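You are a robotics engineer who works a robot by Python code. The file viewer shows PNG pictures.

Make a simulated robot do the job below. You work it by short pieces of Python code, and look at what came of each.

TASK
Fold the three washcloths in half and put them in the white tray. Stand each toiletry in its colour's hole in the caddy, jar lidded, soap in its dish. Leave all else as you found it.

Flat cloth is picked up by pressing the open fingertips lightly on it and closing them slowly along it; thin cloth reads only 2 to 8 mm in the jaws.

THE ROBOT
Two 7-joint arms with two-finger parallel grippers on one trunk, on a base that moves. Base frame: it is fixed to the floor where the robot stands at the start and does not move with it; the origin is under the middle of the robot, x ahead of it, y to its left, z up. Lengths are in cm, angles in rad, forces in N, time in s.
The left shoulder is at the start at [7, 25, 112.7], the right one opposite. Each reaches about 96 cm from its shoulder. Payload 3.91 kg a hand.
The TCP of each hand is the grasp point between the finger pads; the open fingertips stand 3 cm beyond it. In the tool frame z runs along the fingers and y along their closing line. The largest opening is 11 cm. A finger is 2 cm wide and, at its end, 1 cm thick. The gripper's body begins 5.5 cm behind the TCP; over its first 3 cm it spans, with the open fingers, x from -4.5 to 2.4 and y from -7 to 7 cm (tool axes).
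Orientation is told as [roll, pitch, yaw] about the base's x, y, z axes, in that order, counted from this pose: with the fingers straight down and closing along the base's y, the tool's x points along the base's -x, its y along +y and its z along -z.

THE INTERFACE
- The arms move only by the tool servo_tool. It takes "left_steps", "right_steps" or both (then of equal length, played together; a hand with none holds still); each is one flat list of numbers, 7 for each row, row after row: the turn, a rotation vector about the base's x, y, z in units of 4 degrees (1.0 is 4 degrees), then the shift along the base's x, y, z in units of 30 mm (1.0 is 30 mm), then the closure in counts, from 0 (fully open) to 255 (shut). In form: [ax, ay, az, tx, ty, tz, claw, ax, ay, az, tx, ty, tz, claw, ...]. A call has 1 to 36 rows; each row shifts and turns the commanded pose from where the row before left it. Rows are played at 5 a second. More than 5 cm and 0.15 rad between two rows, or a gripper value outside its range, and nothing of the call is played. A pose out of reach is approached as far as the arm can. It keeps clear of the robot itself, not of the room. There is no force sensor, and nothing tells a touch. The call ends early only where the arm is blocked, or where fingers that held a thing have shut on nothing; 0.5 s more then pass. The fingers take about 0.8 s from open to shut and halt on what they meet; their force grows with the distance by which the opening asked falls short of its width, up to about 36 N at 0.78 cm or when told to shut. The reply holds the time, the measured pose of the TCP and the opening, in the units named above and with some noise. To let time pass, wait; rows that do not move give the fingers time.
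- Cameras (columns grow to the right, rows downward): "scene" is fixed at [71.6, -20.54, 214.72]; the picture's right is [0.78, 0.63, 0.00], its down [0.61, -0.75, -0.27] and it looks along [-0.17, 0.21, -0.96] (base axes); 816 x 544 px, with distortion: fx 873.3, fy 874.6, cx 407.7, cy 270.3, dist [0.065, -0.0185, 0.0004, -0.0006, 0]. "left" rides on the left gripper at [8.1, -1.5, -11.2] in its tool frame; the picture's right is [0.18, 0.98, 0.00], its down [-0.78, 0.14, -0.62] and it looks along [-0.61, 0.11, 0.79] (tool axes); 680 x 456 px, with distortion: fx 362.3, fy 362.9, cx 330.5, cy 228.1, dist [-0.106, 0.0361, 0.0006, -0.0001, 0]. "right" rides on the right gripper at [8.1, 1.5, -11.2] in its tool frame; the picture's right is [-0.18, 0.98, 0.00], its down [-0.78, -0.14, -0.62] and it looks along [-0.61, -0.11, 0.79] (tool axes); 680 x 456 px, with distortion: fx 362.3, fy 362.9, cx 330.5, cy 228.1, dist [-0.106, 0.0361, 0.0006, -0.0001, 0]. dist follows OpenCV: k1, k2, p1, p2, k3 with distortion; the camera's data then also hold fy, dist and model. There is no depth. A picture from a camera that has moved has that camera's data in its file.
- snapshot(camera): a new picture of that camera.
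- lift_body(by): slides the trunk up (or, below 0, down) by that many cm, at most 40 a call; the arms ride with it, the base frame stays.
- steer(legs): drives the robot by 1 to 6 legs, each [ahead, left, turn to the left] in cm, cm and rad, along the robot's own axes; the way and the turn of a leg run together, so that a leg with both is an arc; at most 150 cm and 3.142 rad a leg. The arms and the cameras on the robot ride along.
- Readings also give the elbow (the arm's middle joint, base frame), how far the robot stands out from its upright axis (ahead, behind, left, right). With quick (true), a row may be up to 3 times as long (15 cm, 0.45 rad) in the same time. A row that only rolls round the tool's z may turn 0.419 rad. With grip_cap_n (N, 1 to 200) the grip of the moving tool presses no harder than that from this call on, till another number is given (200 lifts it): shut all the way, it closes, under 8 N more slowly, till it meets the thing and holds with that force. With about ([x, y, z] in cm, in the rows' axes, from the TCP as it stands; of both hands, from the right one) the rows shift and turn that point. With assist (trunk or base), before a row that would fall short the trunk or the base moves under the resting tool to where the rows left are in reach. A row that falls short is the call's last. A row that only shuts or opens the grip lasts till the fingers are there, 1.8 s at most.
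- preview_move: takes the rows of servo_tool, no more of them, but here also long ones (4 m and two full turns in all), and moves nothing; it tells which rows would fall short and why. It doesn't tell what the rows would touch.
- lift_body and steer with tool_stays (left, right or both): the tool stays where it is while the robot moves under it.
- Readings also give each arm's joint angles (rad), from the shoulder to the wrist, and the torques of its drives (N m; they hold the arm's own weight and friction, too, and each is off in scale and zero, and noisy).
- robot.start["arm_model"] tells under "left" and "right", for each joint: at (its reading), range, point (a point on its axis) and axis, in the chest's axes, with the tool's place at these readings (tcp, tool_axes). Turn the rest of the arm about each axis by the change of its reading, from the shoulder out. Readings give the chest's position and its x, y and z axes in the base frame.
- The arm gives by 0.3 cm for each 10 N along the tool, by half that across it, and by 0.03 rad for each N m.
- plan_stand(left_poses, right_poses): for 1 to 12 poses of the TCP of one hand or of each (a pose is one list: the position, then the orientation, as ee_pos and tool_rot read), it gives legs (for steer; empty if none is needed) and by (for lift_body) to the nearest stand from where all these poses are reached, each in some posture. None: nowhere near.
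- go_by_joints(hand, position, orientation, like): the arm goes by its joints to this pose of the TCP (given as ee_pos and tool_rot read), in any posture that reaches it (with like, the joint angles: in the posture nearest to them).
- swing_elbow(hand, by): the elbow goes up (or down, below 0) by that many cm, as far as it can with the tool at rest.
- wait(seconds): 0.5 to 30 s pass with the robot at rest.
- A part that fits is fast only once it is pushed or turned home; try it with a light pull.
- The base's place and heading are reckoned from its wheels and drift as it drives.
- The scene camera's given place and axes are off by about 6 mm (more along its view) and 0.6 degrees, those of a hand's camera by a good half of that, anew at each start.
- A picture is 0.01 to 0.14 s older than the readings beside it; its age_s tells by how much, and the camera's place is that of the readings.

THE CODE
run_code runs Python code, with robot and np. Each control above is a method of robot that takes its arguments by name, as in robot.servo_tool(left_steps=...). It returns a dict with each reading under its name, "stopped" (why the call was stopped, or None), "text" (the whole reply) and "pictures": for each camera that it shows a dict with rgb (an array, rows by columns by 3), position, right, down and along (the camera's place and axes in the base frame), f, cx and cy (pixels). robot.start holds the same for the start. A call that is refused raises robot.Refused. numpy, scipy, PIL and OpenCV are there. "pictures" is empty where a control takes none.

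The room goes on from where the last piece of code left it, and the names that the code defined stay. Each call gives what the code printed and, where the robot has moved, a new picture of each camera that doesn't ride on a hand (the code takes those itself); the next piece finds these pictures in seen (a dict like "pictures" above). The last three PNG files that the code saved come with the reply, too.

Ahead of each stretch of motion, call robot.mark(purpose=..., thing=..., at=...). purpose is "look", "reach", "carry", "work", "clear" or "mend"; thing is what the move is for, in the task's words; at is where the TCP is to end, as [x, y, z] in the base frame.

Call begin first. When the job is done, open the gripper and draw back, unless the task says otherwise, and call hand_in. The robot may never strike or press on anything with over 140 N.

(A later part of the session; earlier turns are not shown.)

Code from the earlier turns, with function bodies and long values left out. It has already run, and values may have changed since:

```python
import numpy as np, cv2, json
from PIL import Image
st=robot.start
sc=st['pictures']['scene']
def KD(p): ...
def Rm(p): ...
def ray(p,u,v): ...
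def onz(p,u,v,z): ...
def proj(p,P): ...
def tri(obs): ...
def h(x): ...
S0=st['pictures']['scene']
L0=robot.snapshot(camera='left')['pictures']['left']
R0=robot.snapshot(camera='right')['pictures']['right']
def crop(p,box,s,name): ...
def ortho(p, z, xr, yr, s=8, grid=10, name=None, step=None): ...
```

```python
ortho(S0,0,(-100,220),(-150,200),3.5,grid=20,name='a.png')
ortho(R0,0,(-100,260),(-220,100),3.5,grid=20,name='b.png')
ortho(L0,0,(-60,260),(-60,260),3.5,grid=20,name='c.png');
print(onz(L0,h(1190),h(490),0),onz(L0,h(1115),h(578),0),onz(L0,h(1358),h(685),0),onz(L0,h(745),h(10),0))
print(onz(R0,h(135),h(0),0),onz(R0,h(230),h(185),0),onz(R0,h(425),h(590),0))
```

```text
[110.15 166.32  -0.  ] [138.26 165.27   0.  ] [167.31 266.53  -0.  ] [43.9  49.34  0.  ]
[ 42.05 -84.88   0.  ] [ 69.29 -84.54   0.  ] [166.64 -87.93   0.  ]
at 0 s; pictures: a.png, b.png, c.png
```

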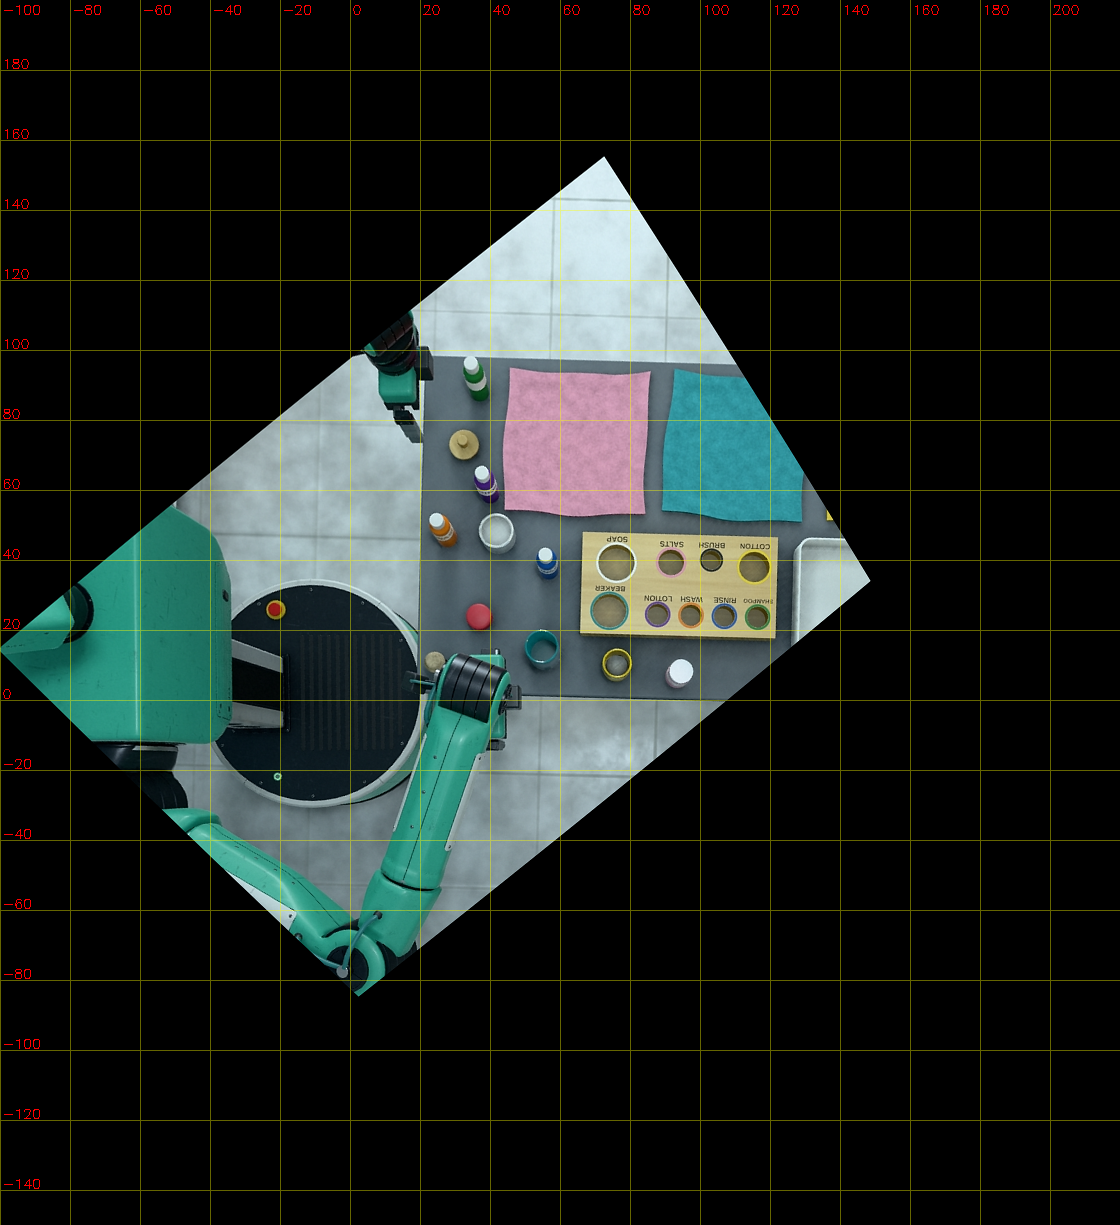

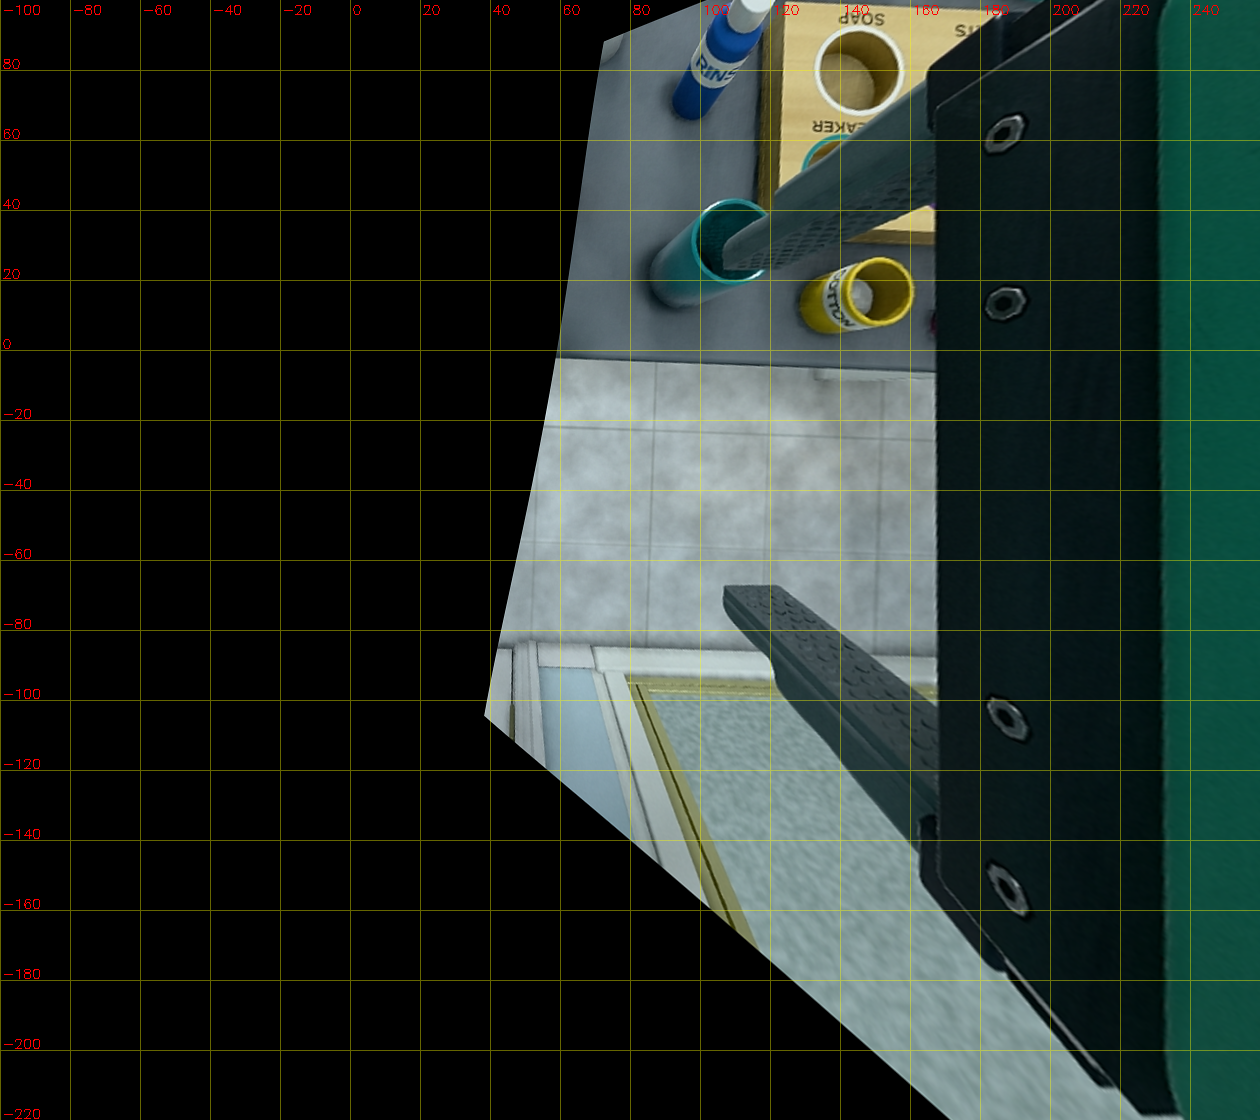

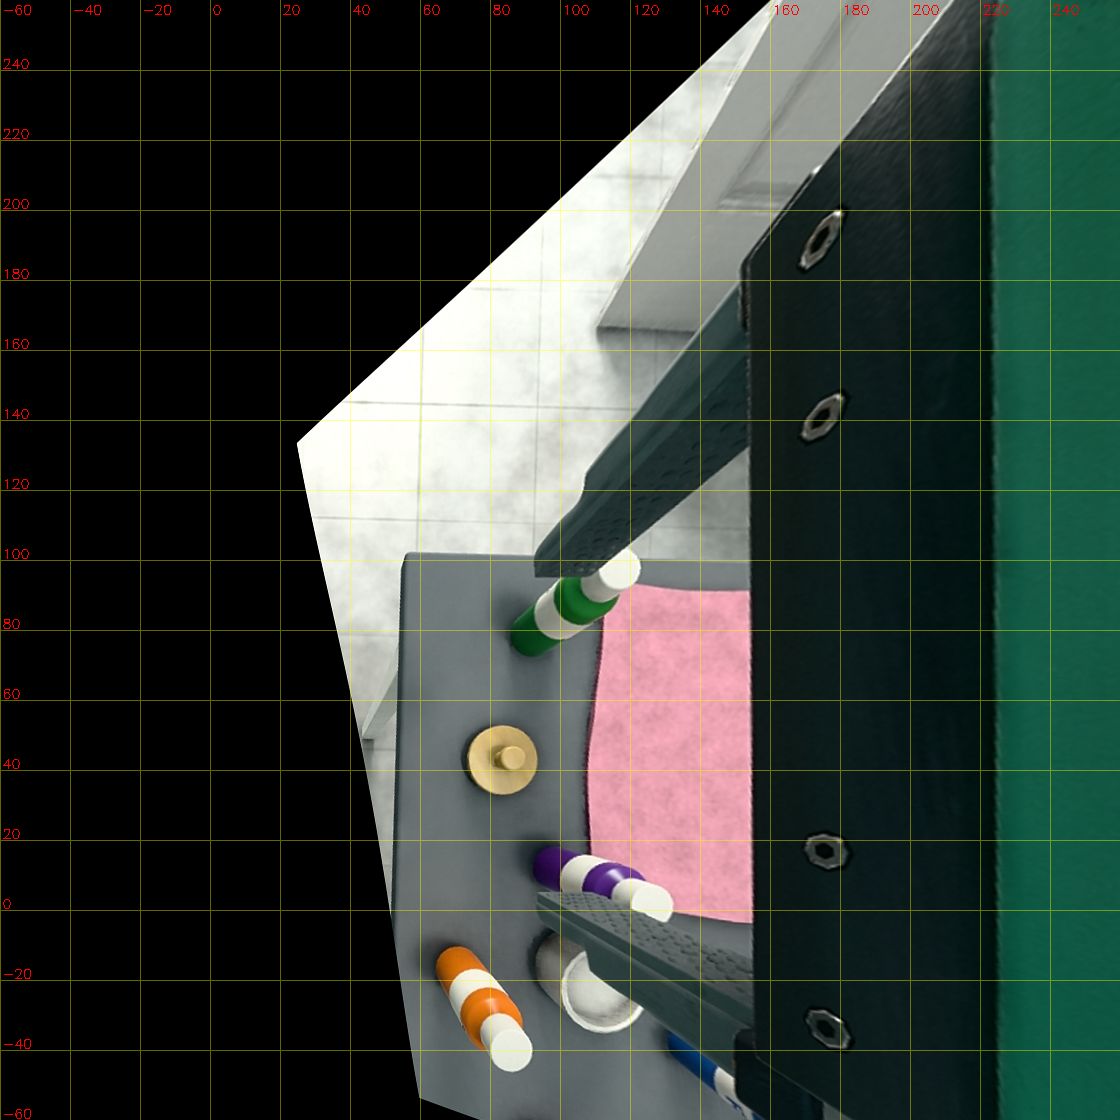

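```python
from scipy.spatial.transform import Rotation as Rot
from scipy.optimize import least_squares
RT0=np.diag([-1.,1,-1])
def rpy2R(r): return Rot.from_euler('xyz',r).as_matrix()@RT0
def R2rpy(R): return Rot.from_matrix(R@RT0).as_euler('xyz')
AM=st['arm_model']
def fk(hand,q):
    m=AM[hand];R=np.eye(3);t=np.zeros(3);pts=[]
    for i in range(7):
        a=np.array(m['axis'][i]);a/=np.linalg.norm(a);p=np.array(m['point'][i])
        pts.append(R@p+t)
        Ri=Rot.from_rotvec(a*(q[i]-m['at'][i])).as_matrix()
        t=R@(p-Ri@p)+t;R=R@Ri
    return R@np.array(m['tcp'])+t, R@np.array(m['tool_axes']).T, pts
def ik(hand,P,R,base,q0,w=0.3):
    # base=(x,y,heading,chestz)
    Rb=Rot.from_euler('z',base[2]).as_matrix();Pc=Rb.T@(np.array(P)-[base[0],base[1],base[3]]);Rc=Rb.T@R
    rg=np.array(AM[hand]['range'])
    def f(q):
        p,r,_=fk(hand,q);return np.r_[p-Pc,30*Rot.from_matrix(r@Rc.T).as_rotvec(),w*(q-q0)*np.array([1,.2,2,.2,.2,.2,.05])]
    s=least_squares(f,np.clip(q0,rg[:,0]+.03,rg[:,1]-.03),bounds=(rg[:,0]+.02,rg[:,1]-.02))
    p,r,pts=fk(hand,s.x)
    return s.x,round(float(np.linalg.norm(s.fun[:6])),2),Rb@pts[3]+[base[0],base[1],base[3]]
qn=np.array([1.8,0.9,-1.57,1.9,1.7,-1.7,0.])
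for base in [(112,80,-np.pi/2,112.6),(112,76,-np.pi/2,112.6),(85,80,-np.pi/2,112.6)]:
  print(base)
  for nm,cx_,cy_,z in [('pink',67,38,84.6),('teal',95.5,37.5,84.6),('yellow',124,37,84.6),('tray far',122,0,88),('tray near',122,15,88),('tray hi',122,5,103)]:
    for hand,dx,yaw in(('left',9,np.pi),('right',-9,0)):
        print(nm,hand,*ik(hand,[cx_+dx,cy_,z],rpy2R([0,0,yaw]),base,qn))
crop(S0,(150,0,330,120),6,'a.png')
```

```text
(112, 80, -1.5707963267948966, 112.6)
pink left [ 1.32 -0.38 -1.57  1.24  1.31 -1.48  0.05] 6.0 [120.16  38.16 103.58]
pink right [ 1.42  1.59 -1.67  1.95  1.48 -1.34 -1.2 ] 0.0 [ 46.86  72.28 112.23]
teal left [ 1.42  0.16 -1.67  1.86  1.4  -1.5   0.15] 0.0 [141.28  34.05 106.62]
teal right [ 1.4   1.06 -1.66  2.25  1.36 -1.44 -0.37] 0.0 [ 52.98  52.43 108.8 ]
yellow left [ 1.4   0.94 -1.66  2.23  1.35 -1.46 -0.26] 0.0 [167.93  48.47 108.26]
yellow right [ 1.42  0.27 -1.66  1.94  1.39 -1.5   0.11] 0.0 [ 78.13  34.79 106.57]
tray far left [ 1.5   0.25 -1.6   0.69  1.56 -1.49 -1.13] 0.0 [144.87  34.24 109.92]
tray far right [ 1.49 -0.29 -1.57  0.1   1.54 -1.48 -1.17] 0.84 [100.27  35.76 109.74]
tray near left [ 1.5   0.62 -1.62  1.51  1.52 -1.48 -0.68] 0.0 [158.42  39.7  110.41]
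tray near right [ 1.5   0.19 -1.62  1.28  1.52 -1.5  -0.48] 0.0 [ 81.22  33.84 109.87]
tray hi left [ 1.71  0.4  -1.58  1.01  1.66 -1.68 -0.95] 0.0 [150.66  36.15 117.93]
tray hi right [ 1.71 -0.03 -1.58  0.69  1.67 -1.67 -0.84] 0.0 [ 90.06  33.85 118.14]
(112, 76, -1.5707963267948966, 112.6)
pink left [ 1.29 -0.38 -1.57  1.33  1.29 -1.5   0.13] 6.13 [120.16  34.44 102.56]
pink right [ 1.41  1.69 -1.68  2.05  1.46 -1.33 -1.2 ] 0.0 [ 46.94  72.15 112.82]
teal left [ 1.41  0.14 -1.68  1.96  1.38 -1.51  0.26] 0.0 [140.71  30.04 106.25]
teal right [ 1.37  1.11 -1.66  2.36  1.32 -1.45 -0.3 ] 0.0 [ 52.02  50.11 108.65]
yellow left [ 1.38  0.97 -1.66  2.34  1.32 -1.47 -0.18] 0.0 [168.78  45.63 107.95]
yellow right [ 1.41  0.26 -1.67  2.04  1.37 -1.51  0.22] 0.0 [ 78.56  30.77 106.12]
tray far left [ 1.5   0.38 -1.6   0.98  1.55 -1.49 -0.98] 0.0 [150.03  31.65 110.11]
tray far right [ 1.49 -0.05 -1.6   0.64  1.54 -1.5  -0.88] 0.0 [ 90.94  29.66 109.68]
tray near left [ 1.5   0.68 -1.62  1.66  1.51 -1.48 -0.59] 0.0 [160.52  37.13 110.45]
tray near right [ 1.5   0.24 -1.62  1.44  1.51 -1.5  -0.37] 0.0 [ 79.31  30.17 109.88]
tray hi left [ 1.72  0.5  -1.58  1.22  1.68 -1.67 -0.84] 0.0 [154.16  33.66 118.07]
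tray hi right [ 1.72  0.08 -1.58  0.96  1.69 -1.66 -0.68] 0.0 [ 85.68  29.8  118.54]
(85, 80, -1.5707963267948966, 112.6)
pink left [ 1.42  0.12 -1.67  1.84  1.4  -1.5   0.16] 0.0 [112.71  33.9  106.61]
pink right [ 1.39  1.11 -1.66  2.26  1.35 -1.44 -0.4 ] 0.0 [ 25.03  54.02 109.03]
teal left [ 1.4   0.9  -1.66  2.23  1.35 -1.46 -0.22] 0.0 [139.96  47.35 108.02]
teal right [ 1.41  0.31 -1.67  1.98  1.38 -1.5   0.12] 0.0 [ 49.63  35.17 106.52]
yellow left [ 1.41  1.51 -1.66  2.03  1.45 -1.35 -1.04] 0.0 [149.69  69.04 111.85]
yellow right [ 1.32 -0.38 -1.57  1.21  1.33 -1.56  0.02] 1.12 [ 76.64  38.08 103.88]
tray far left [ 1.49  0.44 -1.58  0.34  1.59 -1.49 -1.68] 0.0 [125.18  36.48 109.88]
tray far right [ 1.48 -0.38 -1.57  0.45  1.49 -1.29 -0.74] 12.72 [ 76.63  37.15 109.5 ]
tray near left [ 1.5   1.   -1.62  1.36  1.56 -1.46 -1.2 ] 0.0 [142.38  50.03 111.05]
tray near right [ 1.47 -0.38 -1.57  0.69  1.48 -1.44 -0.49] 4.73 [ 76.63  37.19 109.04]
tray hi left [ 1.71  0.69 -1.58  0.82  1.6  -1.7  -1.44] 0.0 [133.87  41.62 117.13]
tray hi right [ 1.7  -0.38 -1.57  0.51  1.67 -1.48 -0.67] 9.99 [ 76.63  37.35 117.57]
at 0 s; pictures: a.png
```

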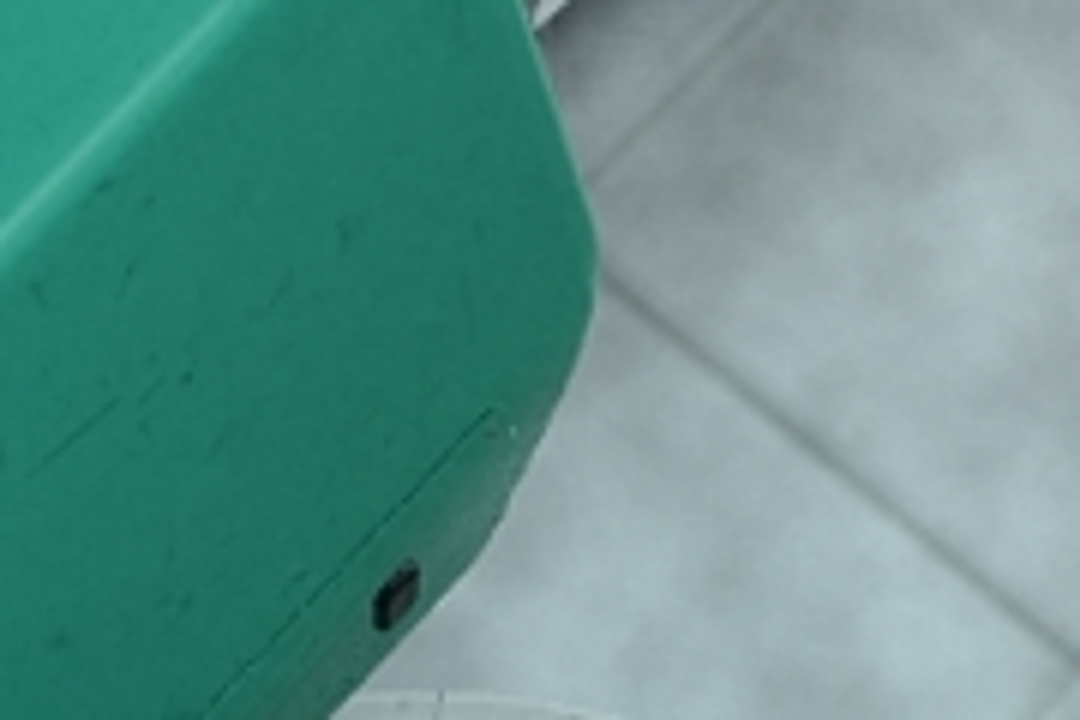

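```python
for z in (85,90,95,100,105): print(z,onz(S0,103,206,z),onz(S0,249,45,z))
for z in (20,25,30): print(z,onz(S0,343,230,z),onz(S0,88,240,z),onz(S0,215,116,z),onz(S0,215,358,z), onz(S0,166,245,z),onz(S0,223,185,z))
def avg(cam,n=6):
    ps=[robot.snapshot(camera=cam)['pictures'][cam] for _ in range(n)]
    p=dict(ps[-1]);p['rgb']=np.clip(np.mean([q['rgb'] for q in ps],0)+.5,0,255).astype('u1')
    for k in('position','right','down','along'):p[k]=np.mean([q[k] for q in ps],0)
    return p
S0a=avg('scene',8);L0a=avg('left',4);R0a=avg('right',4)
ortho(S0a,84.9,(66,106),(0,24),35,grid=2,name='a.png')
print(robot.plan_stand(left_poses=[[76,38,84.6,0,0,3.14]],right_poses=[[58,38,84.6,0,0,0]]))
```

```text
85 [  5.6  -14.64  85.  ] [ 4.49 20.62 85.  ]
90 [  8.14 -14.87  90.  ] [ 7.08 19.03 90.  ]
95 [ 10.68 -15.1   95.  ] [ 9.66 17.44 95.  ]
100 [ 13.23 -15.33 100.  ] [ 12.25  15.86 100.  ]
105 [ 15.77 -15.55 105.  ] [ 14.84  14.27 105.  ]
20 [19.8 19.2 20. ] [-24.3  -19.84  20.  ] [-22.81  21.8   20.  ] [ 17.04 -21.87  20.  ] [-9.62 -9.45 20.  ] [-9.42  9.84 20.  ]
25 [21.13 18.18 25.  ] [-21.84 -19.86  25.  ] [-20.39  20.71  25.  ] [ 18.44 -21.84  25.  ] [-7.54 -9.74 25.  ] [-7.34  9.06 25.  ]
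30 [22.46 17.16 30.  ] [-19.37 -19.87  30.  ] [-17.97  19.62  30.  ] [ 19.84 -21.8   30.  ] [ -5.45 -10.02  30.  ] [-5.26  8.28 30.  ]
{'stopped': None, 'text': 'legs: [[15.0, 22.5, 0.0]]\nby: 0.0', 'legs': [[15.0, 22.5, 0.0]], 'by': 0.0, 'pictures': {}}
at 0 s; pictures: scene, a.png
```

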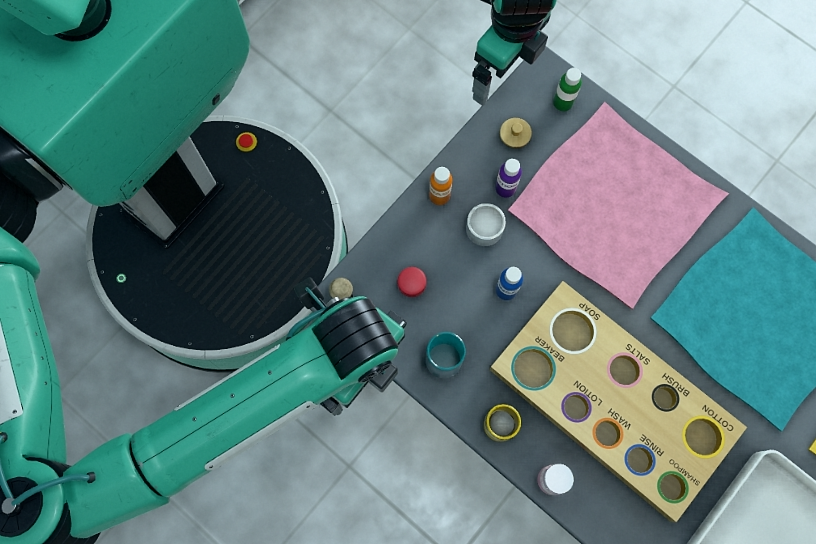

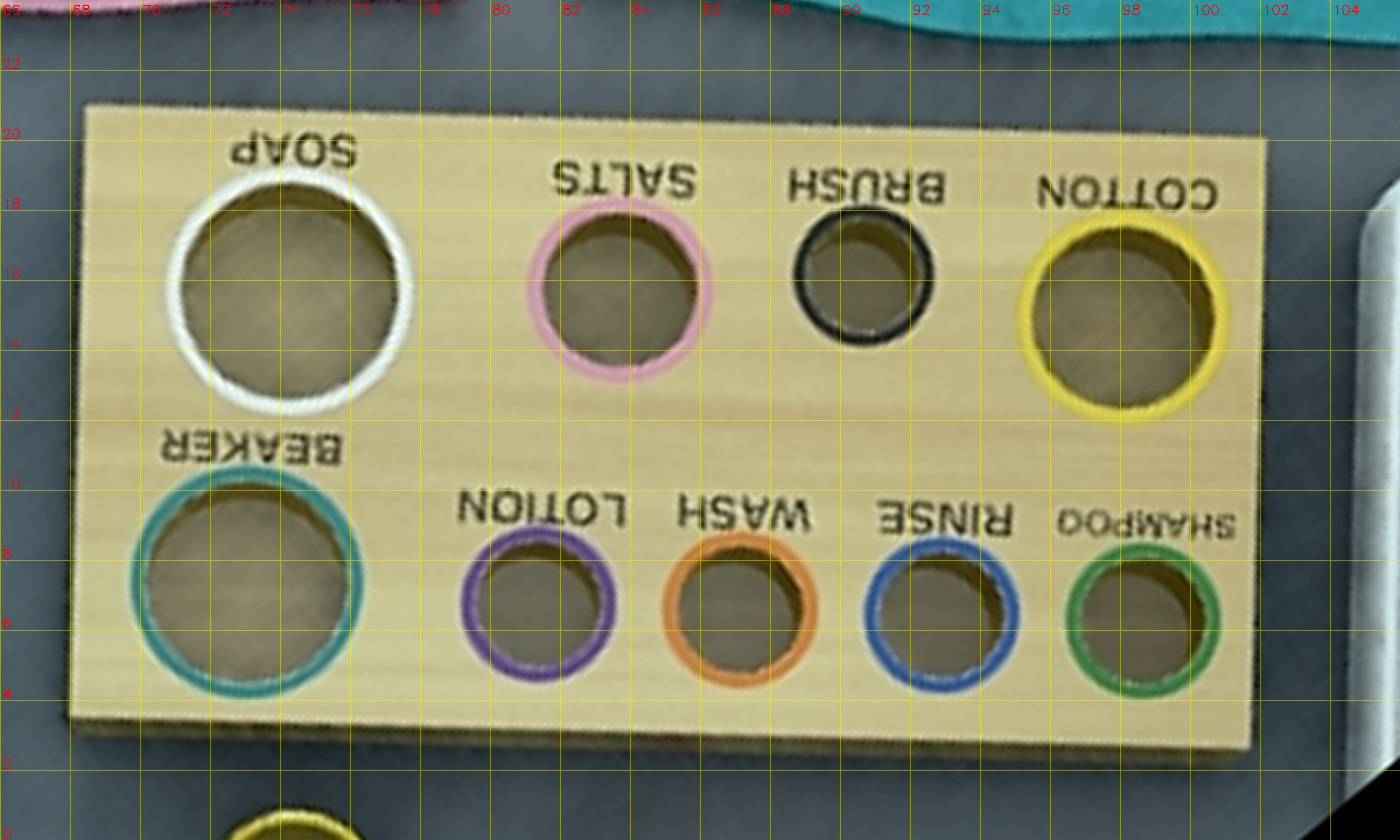

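```python
def show(r,keys=('left_ee_pos','left_tool_rot','left_finger_gap','right_ee_pos','right_tool_rot','right_finger_gap')):
    global last
    last=r
    print('stopped:',r['stopped'],'| t',r.get('clock'),'|',' '.join('%s=%s'%(k,r.get(k)) for k in keys))
def save(p,name,s=2):
    im=Image.fromarray(p['rgb']);im.resize((int(im.width*s),int(im.height*s)),Image.LANCZOS).save(name)
robot.mark(purpose='reach',thing='pink washcloth',at=[76,38,100])
r=robot.steer(legs=[[2,52,0],[0,62,-1.596],[11,39,0]])
print(r['text']);last=r
L1=avg('left',3);R1=avg('right',3);S1=avg('scene',6)
save(L1,'left.png');save(R1,'right.png')
```

```text
clock: 9.5
left_ee_pos: [111.99, 25.72, 101.66]
left_tool_rot: [0.0, 0.004, -1.676]
left_finger_gap: 10.99
left_joint angles: [1.82, 1.339, -1.602, 2.168, 1.737, -1.714, 0.845]
left_joint torques: [10.8, -4.74, 9.29, -0.51, 0.11, 0.2, 0.13]
left_elbow: [140.51, 49.0, 115.31]
right_ee_pos: [63.14, 18.64, 105.06]
right_tool_rot: [-0.003, 0.007, -1.679]
right_finger_gap: 10.99
right_joint angles: [1.77, 0.541, -1.527, 1.742, -1.375, 1.688, -1.929]
right_joint torques: [25.14, 0.47, 8.6, -2.7, 0.08, -0.11, 0.12]
right_elbow: [31.1, 37.19, 119.72]
trunk travel left (down, up): [-56.2, 37.8]
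robot x, y, heading: [79.49, 73.74, -1.676]
stands out: [62.0, 29.0, 71.0, 51.0]
chest position: [79.47, 73.3, 112.62]
chest axes: [[-0.1108, -0.9938, -0.0037], [0.9938, -0.1108, -0.0016], [0.0012, -0.0038, 1.0]]
cut short: leg 2
at 10 s; pictures: scene, left.png, right.png
```

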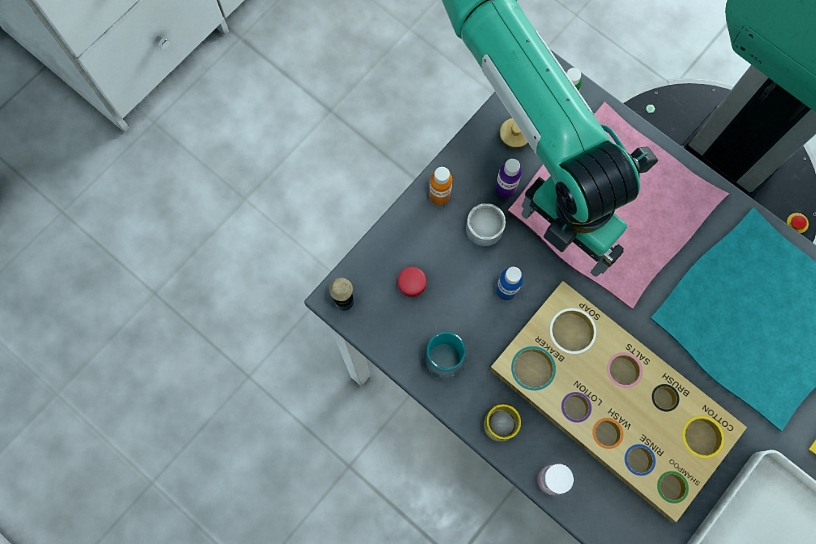

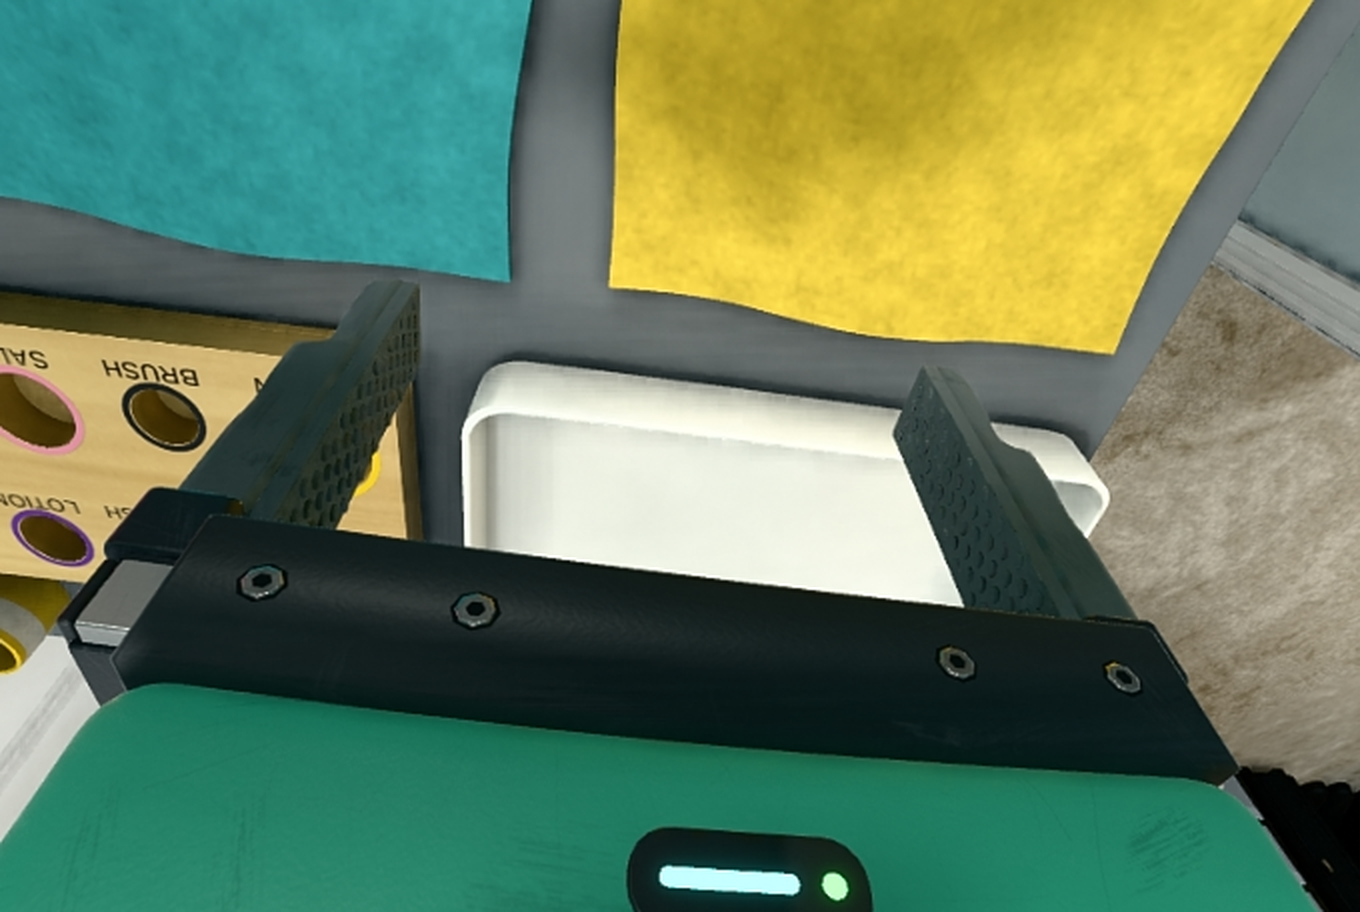

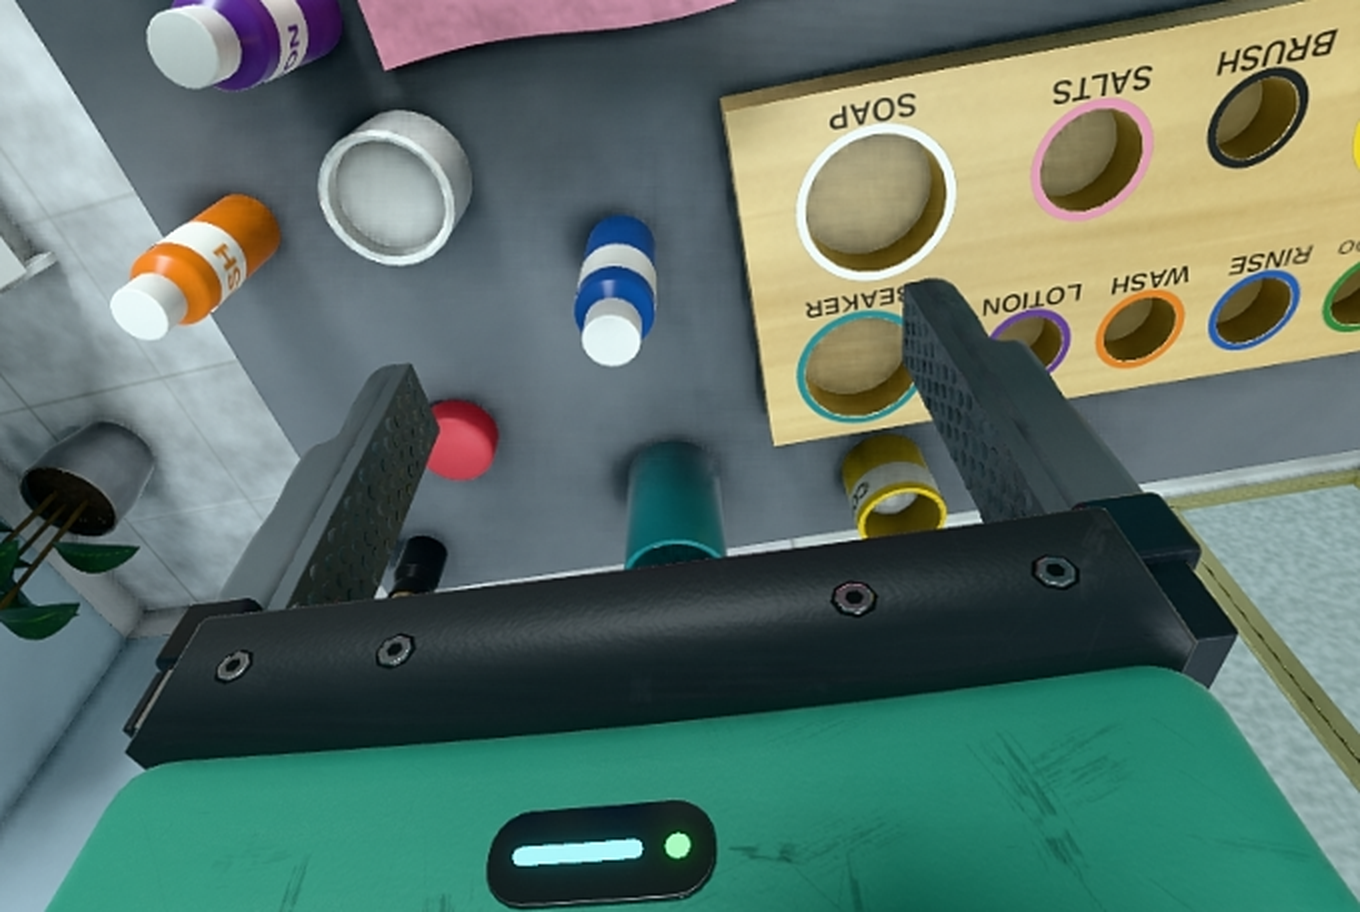

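```python
print({k:v for k,v in r.items() if k not in('text','pictures')})
g0=cv2.cvtColor(S0a['rgb'],cv2.COLOR_RGB2GRAY).astype('f4');g1=cv2.cvtColor(S1['rgb'],cv2.COLOR_RGB2GRAY).astype('f4')
print('shift',cv2.phaseCorrelate(g0[330:530,480:760],g1[330:530,480:760]))
for uv in[(1215,265),(1358,340),(1240,770),(1358,790)]:print(onz(L1,h(uv[0]),h(uv[1]),0))
ortho(L1,81.6,(80,150),(-10,55),16,grid=5,name='a.png')
ortho(R1,84.9,(36,106),(-15,40),16,grid=5,name='b.png')
ortho(L1,0,(100,300),(-100,120),4,grid=20,name='c.png');
```

```text
{'stopped': None, 'clock': 9.5, 'left_ee_pos': [111.99, 25.72, 101.66], 'left_tool_rot': [0.0, 0.004, -1.676], 'left_finger_gap': 10.99, 'left_joint angles': [1.82, 1.339, -1.602, 2.168, 1.737, -1.714, 0.845], 'left_joint torques': [10.8, -4.74, 9.29, -0.51, 0.11, 0.2, 0.13], 'left_elbow': [140.51, 49.0, 115.31], 'right_ee_pos': [63.14, 18.64, 105.06], 'right_tool_rot': [-0.003, 0.007, -1.679], 'right_finger_gap': 10.99, 'right_joint angles': [1.77, 0.541, -1.527, 1.742, -1.375, 1.688, -1.929], 'right_joint torques': [25.14, 0.47, 8.6, -2.7, 0.08, -0.11, 0.12], 'right_elbow': [31.1, 37.19, 119.72], 'trunk travel left (down, up)': [-56.2, 37.8], 'robot x, y, heading': [79.49, 73.74, -1.676], 'stands out': [62.0, 29.0, 71.0, 51.0], 'chest position': [79.47, 73.3, 112.62], 'chest axes': [[-0.1108, -0.9938, -0.0037], [0.9938, -0.1108, -0.0016], [0.0012, -0.0038, 1.0]], 'cut short': 'leg 2'}
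shift ((-0.024198258270331507, 0.03203642259420292), 0.9707519010702769)
[209.59  -4.86  -0.  ]
[245.85 -16.17   0.  ]
[ 317.59 -169.36   -0.  ]
[ 369.66 -181.08    0.  ]
at 10 s; pictures: a.png, b.png, c.png
```

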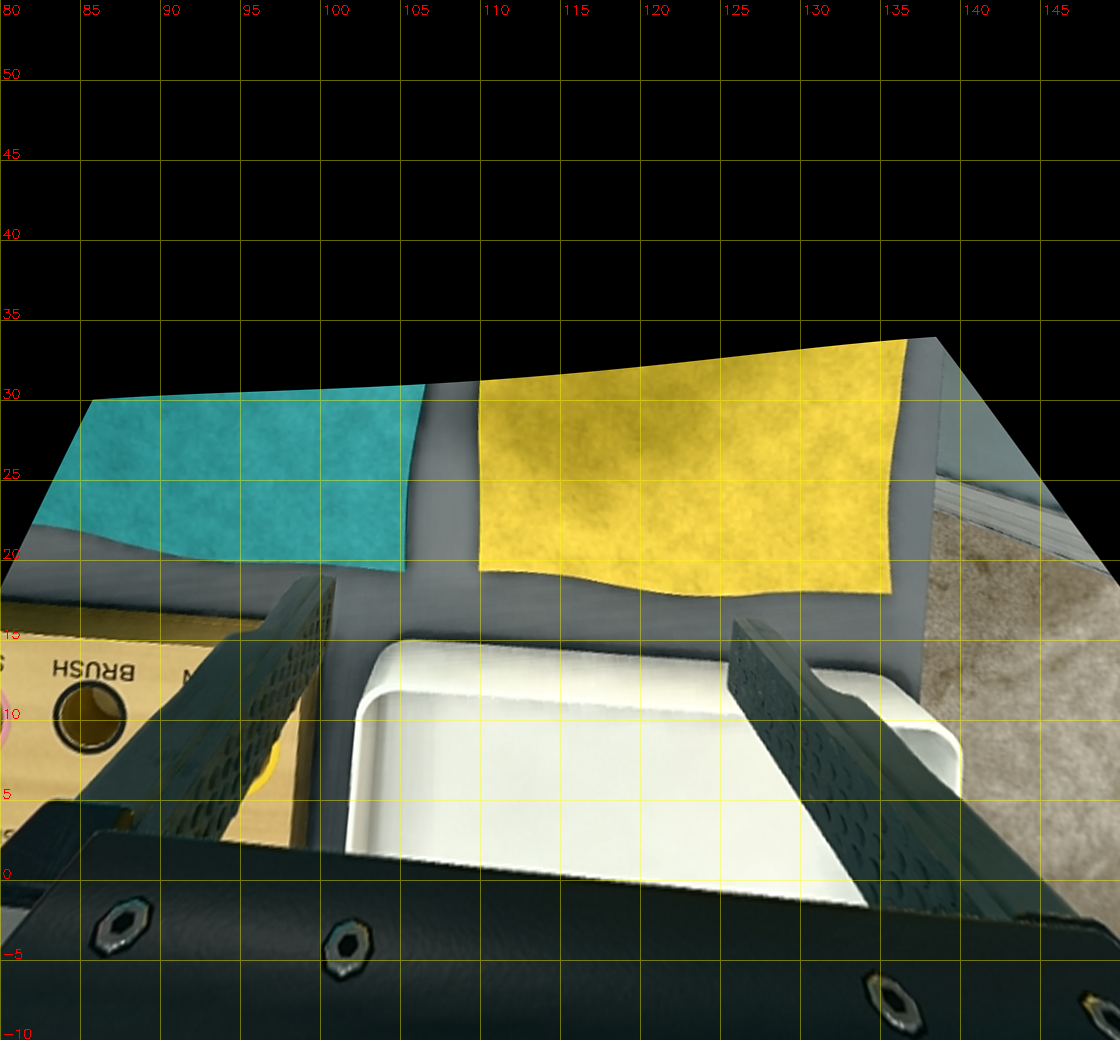

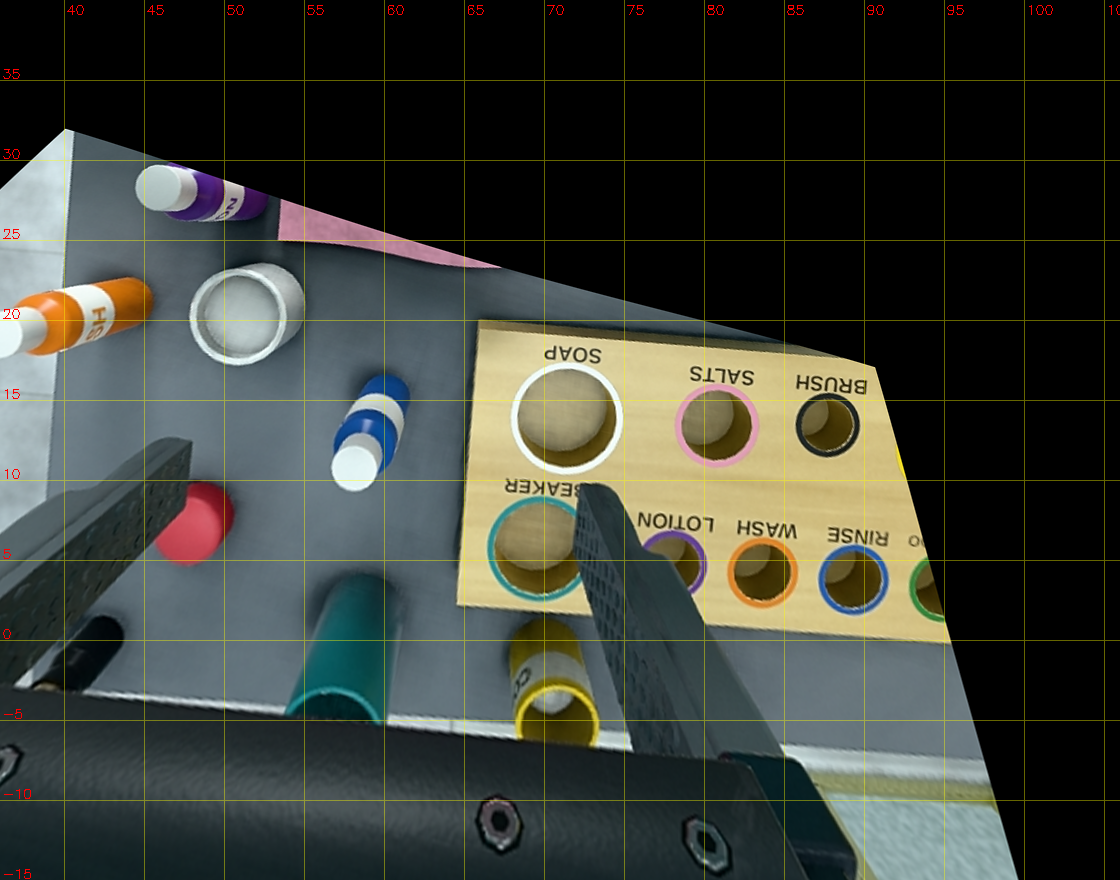

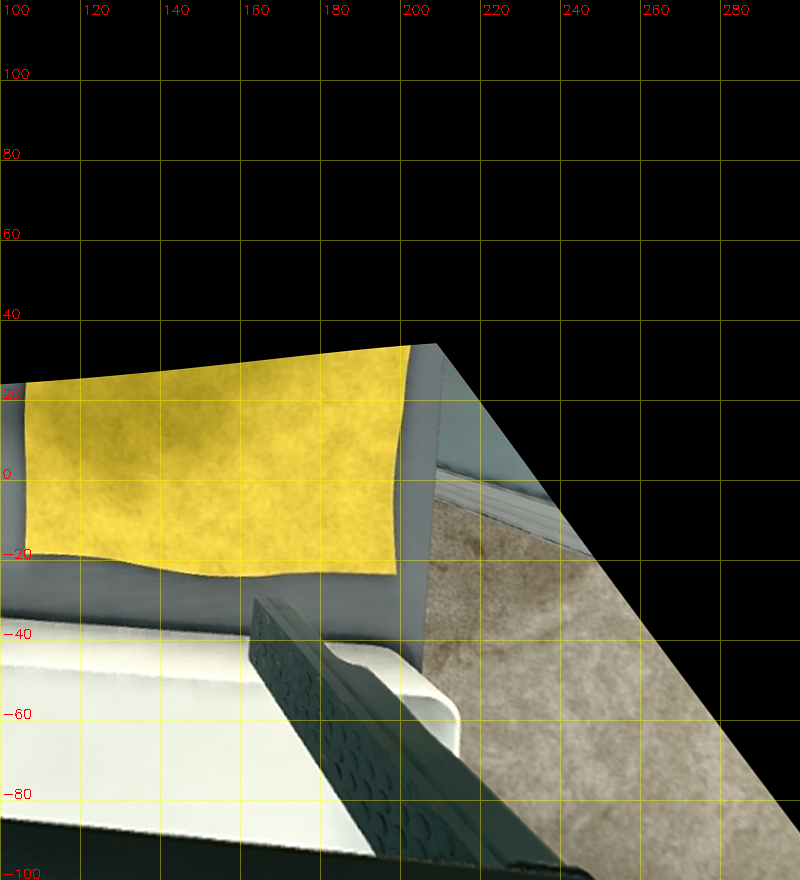

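```python
def pose(r,hand): return np.array(r[hand+'_ee_pos'],float), rpy2R(r[hand+'_tool_rot'])
def mount(p,P,R): return R.T@(np.array(p['position'])-P), R.T@Rm(p).T   # cam pos in tool, cam->tool rotation
for hand,p in(('left',L1),('right',R1)):
    P,R=pose(r,hand);print(hand,*mount(p,P,R))
    im=cv2.resize(p['rgb'],None,fx=4,fy=4,interpolation=cv2.INTER_CUBIC)
    im=np.clip(255*(im/255.)**0.6,0,255).astype('u1')
    for sy in(-1,1):
        pts=[[sx,sy*yy,3] for sx,yy in((1,5.5),(-1,5.5),(-1,6.5),(1,6.5))]
        uv=(proj(p,P+np.array(pts)@R.T)+.5)*4-.5
        cv2.polylines(im,[np.int32(uv*16)],True,(255,0,0),1,cv2.LINE_AA,4)
        for sx in(1,-1):
            uv=(proj(p,P+np.array([[sx,sy*5.5,z] for z in np.linspace(3,-3,7)])@R.T)+.5)*4-.5
            cv2.polylines(im,[np.int32(uv*16)],False,(255,255,0),1,cv2.LINE_AA,4)
    Image.fromarray(im[500:1250,450:2250]).save(hand+'.png')
```

```text
left [  8.06  -1.5  -11.3 ] [[ 0.18 -0.77 -0.61]
 [ 0.98  0.14  0.11]
 [ 0.   -0.62  0.79]]
right [  8.02   1.48 -11.14] [[-0.18 -0.78 -0.61]
 [ 0.98 -0.14 -0.11]
 [ 0.   -0.62  0.79]]
at 10 s; pictures: left.png, right.png
```

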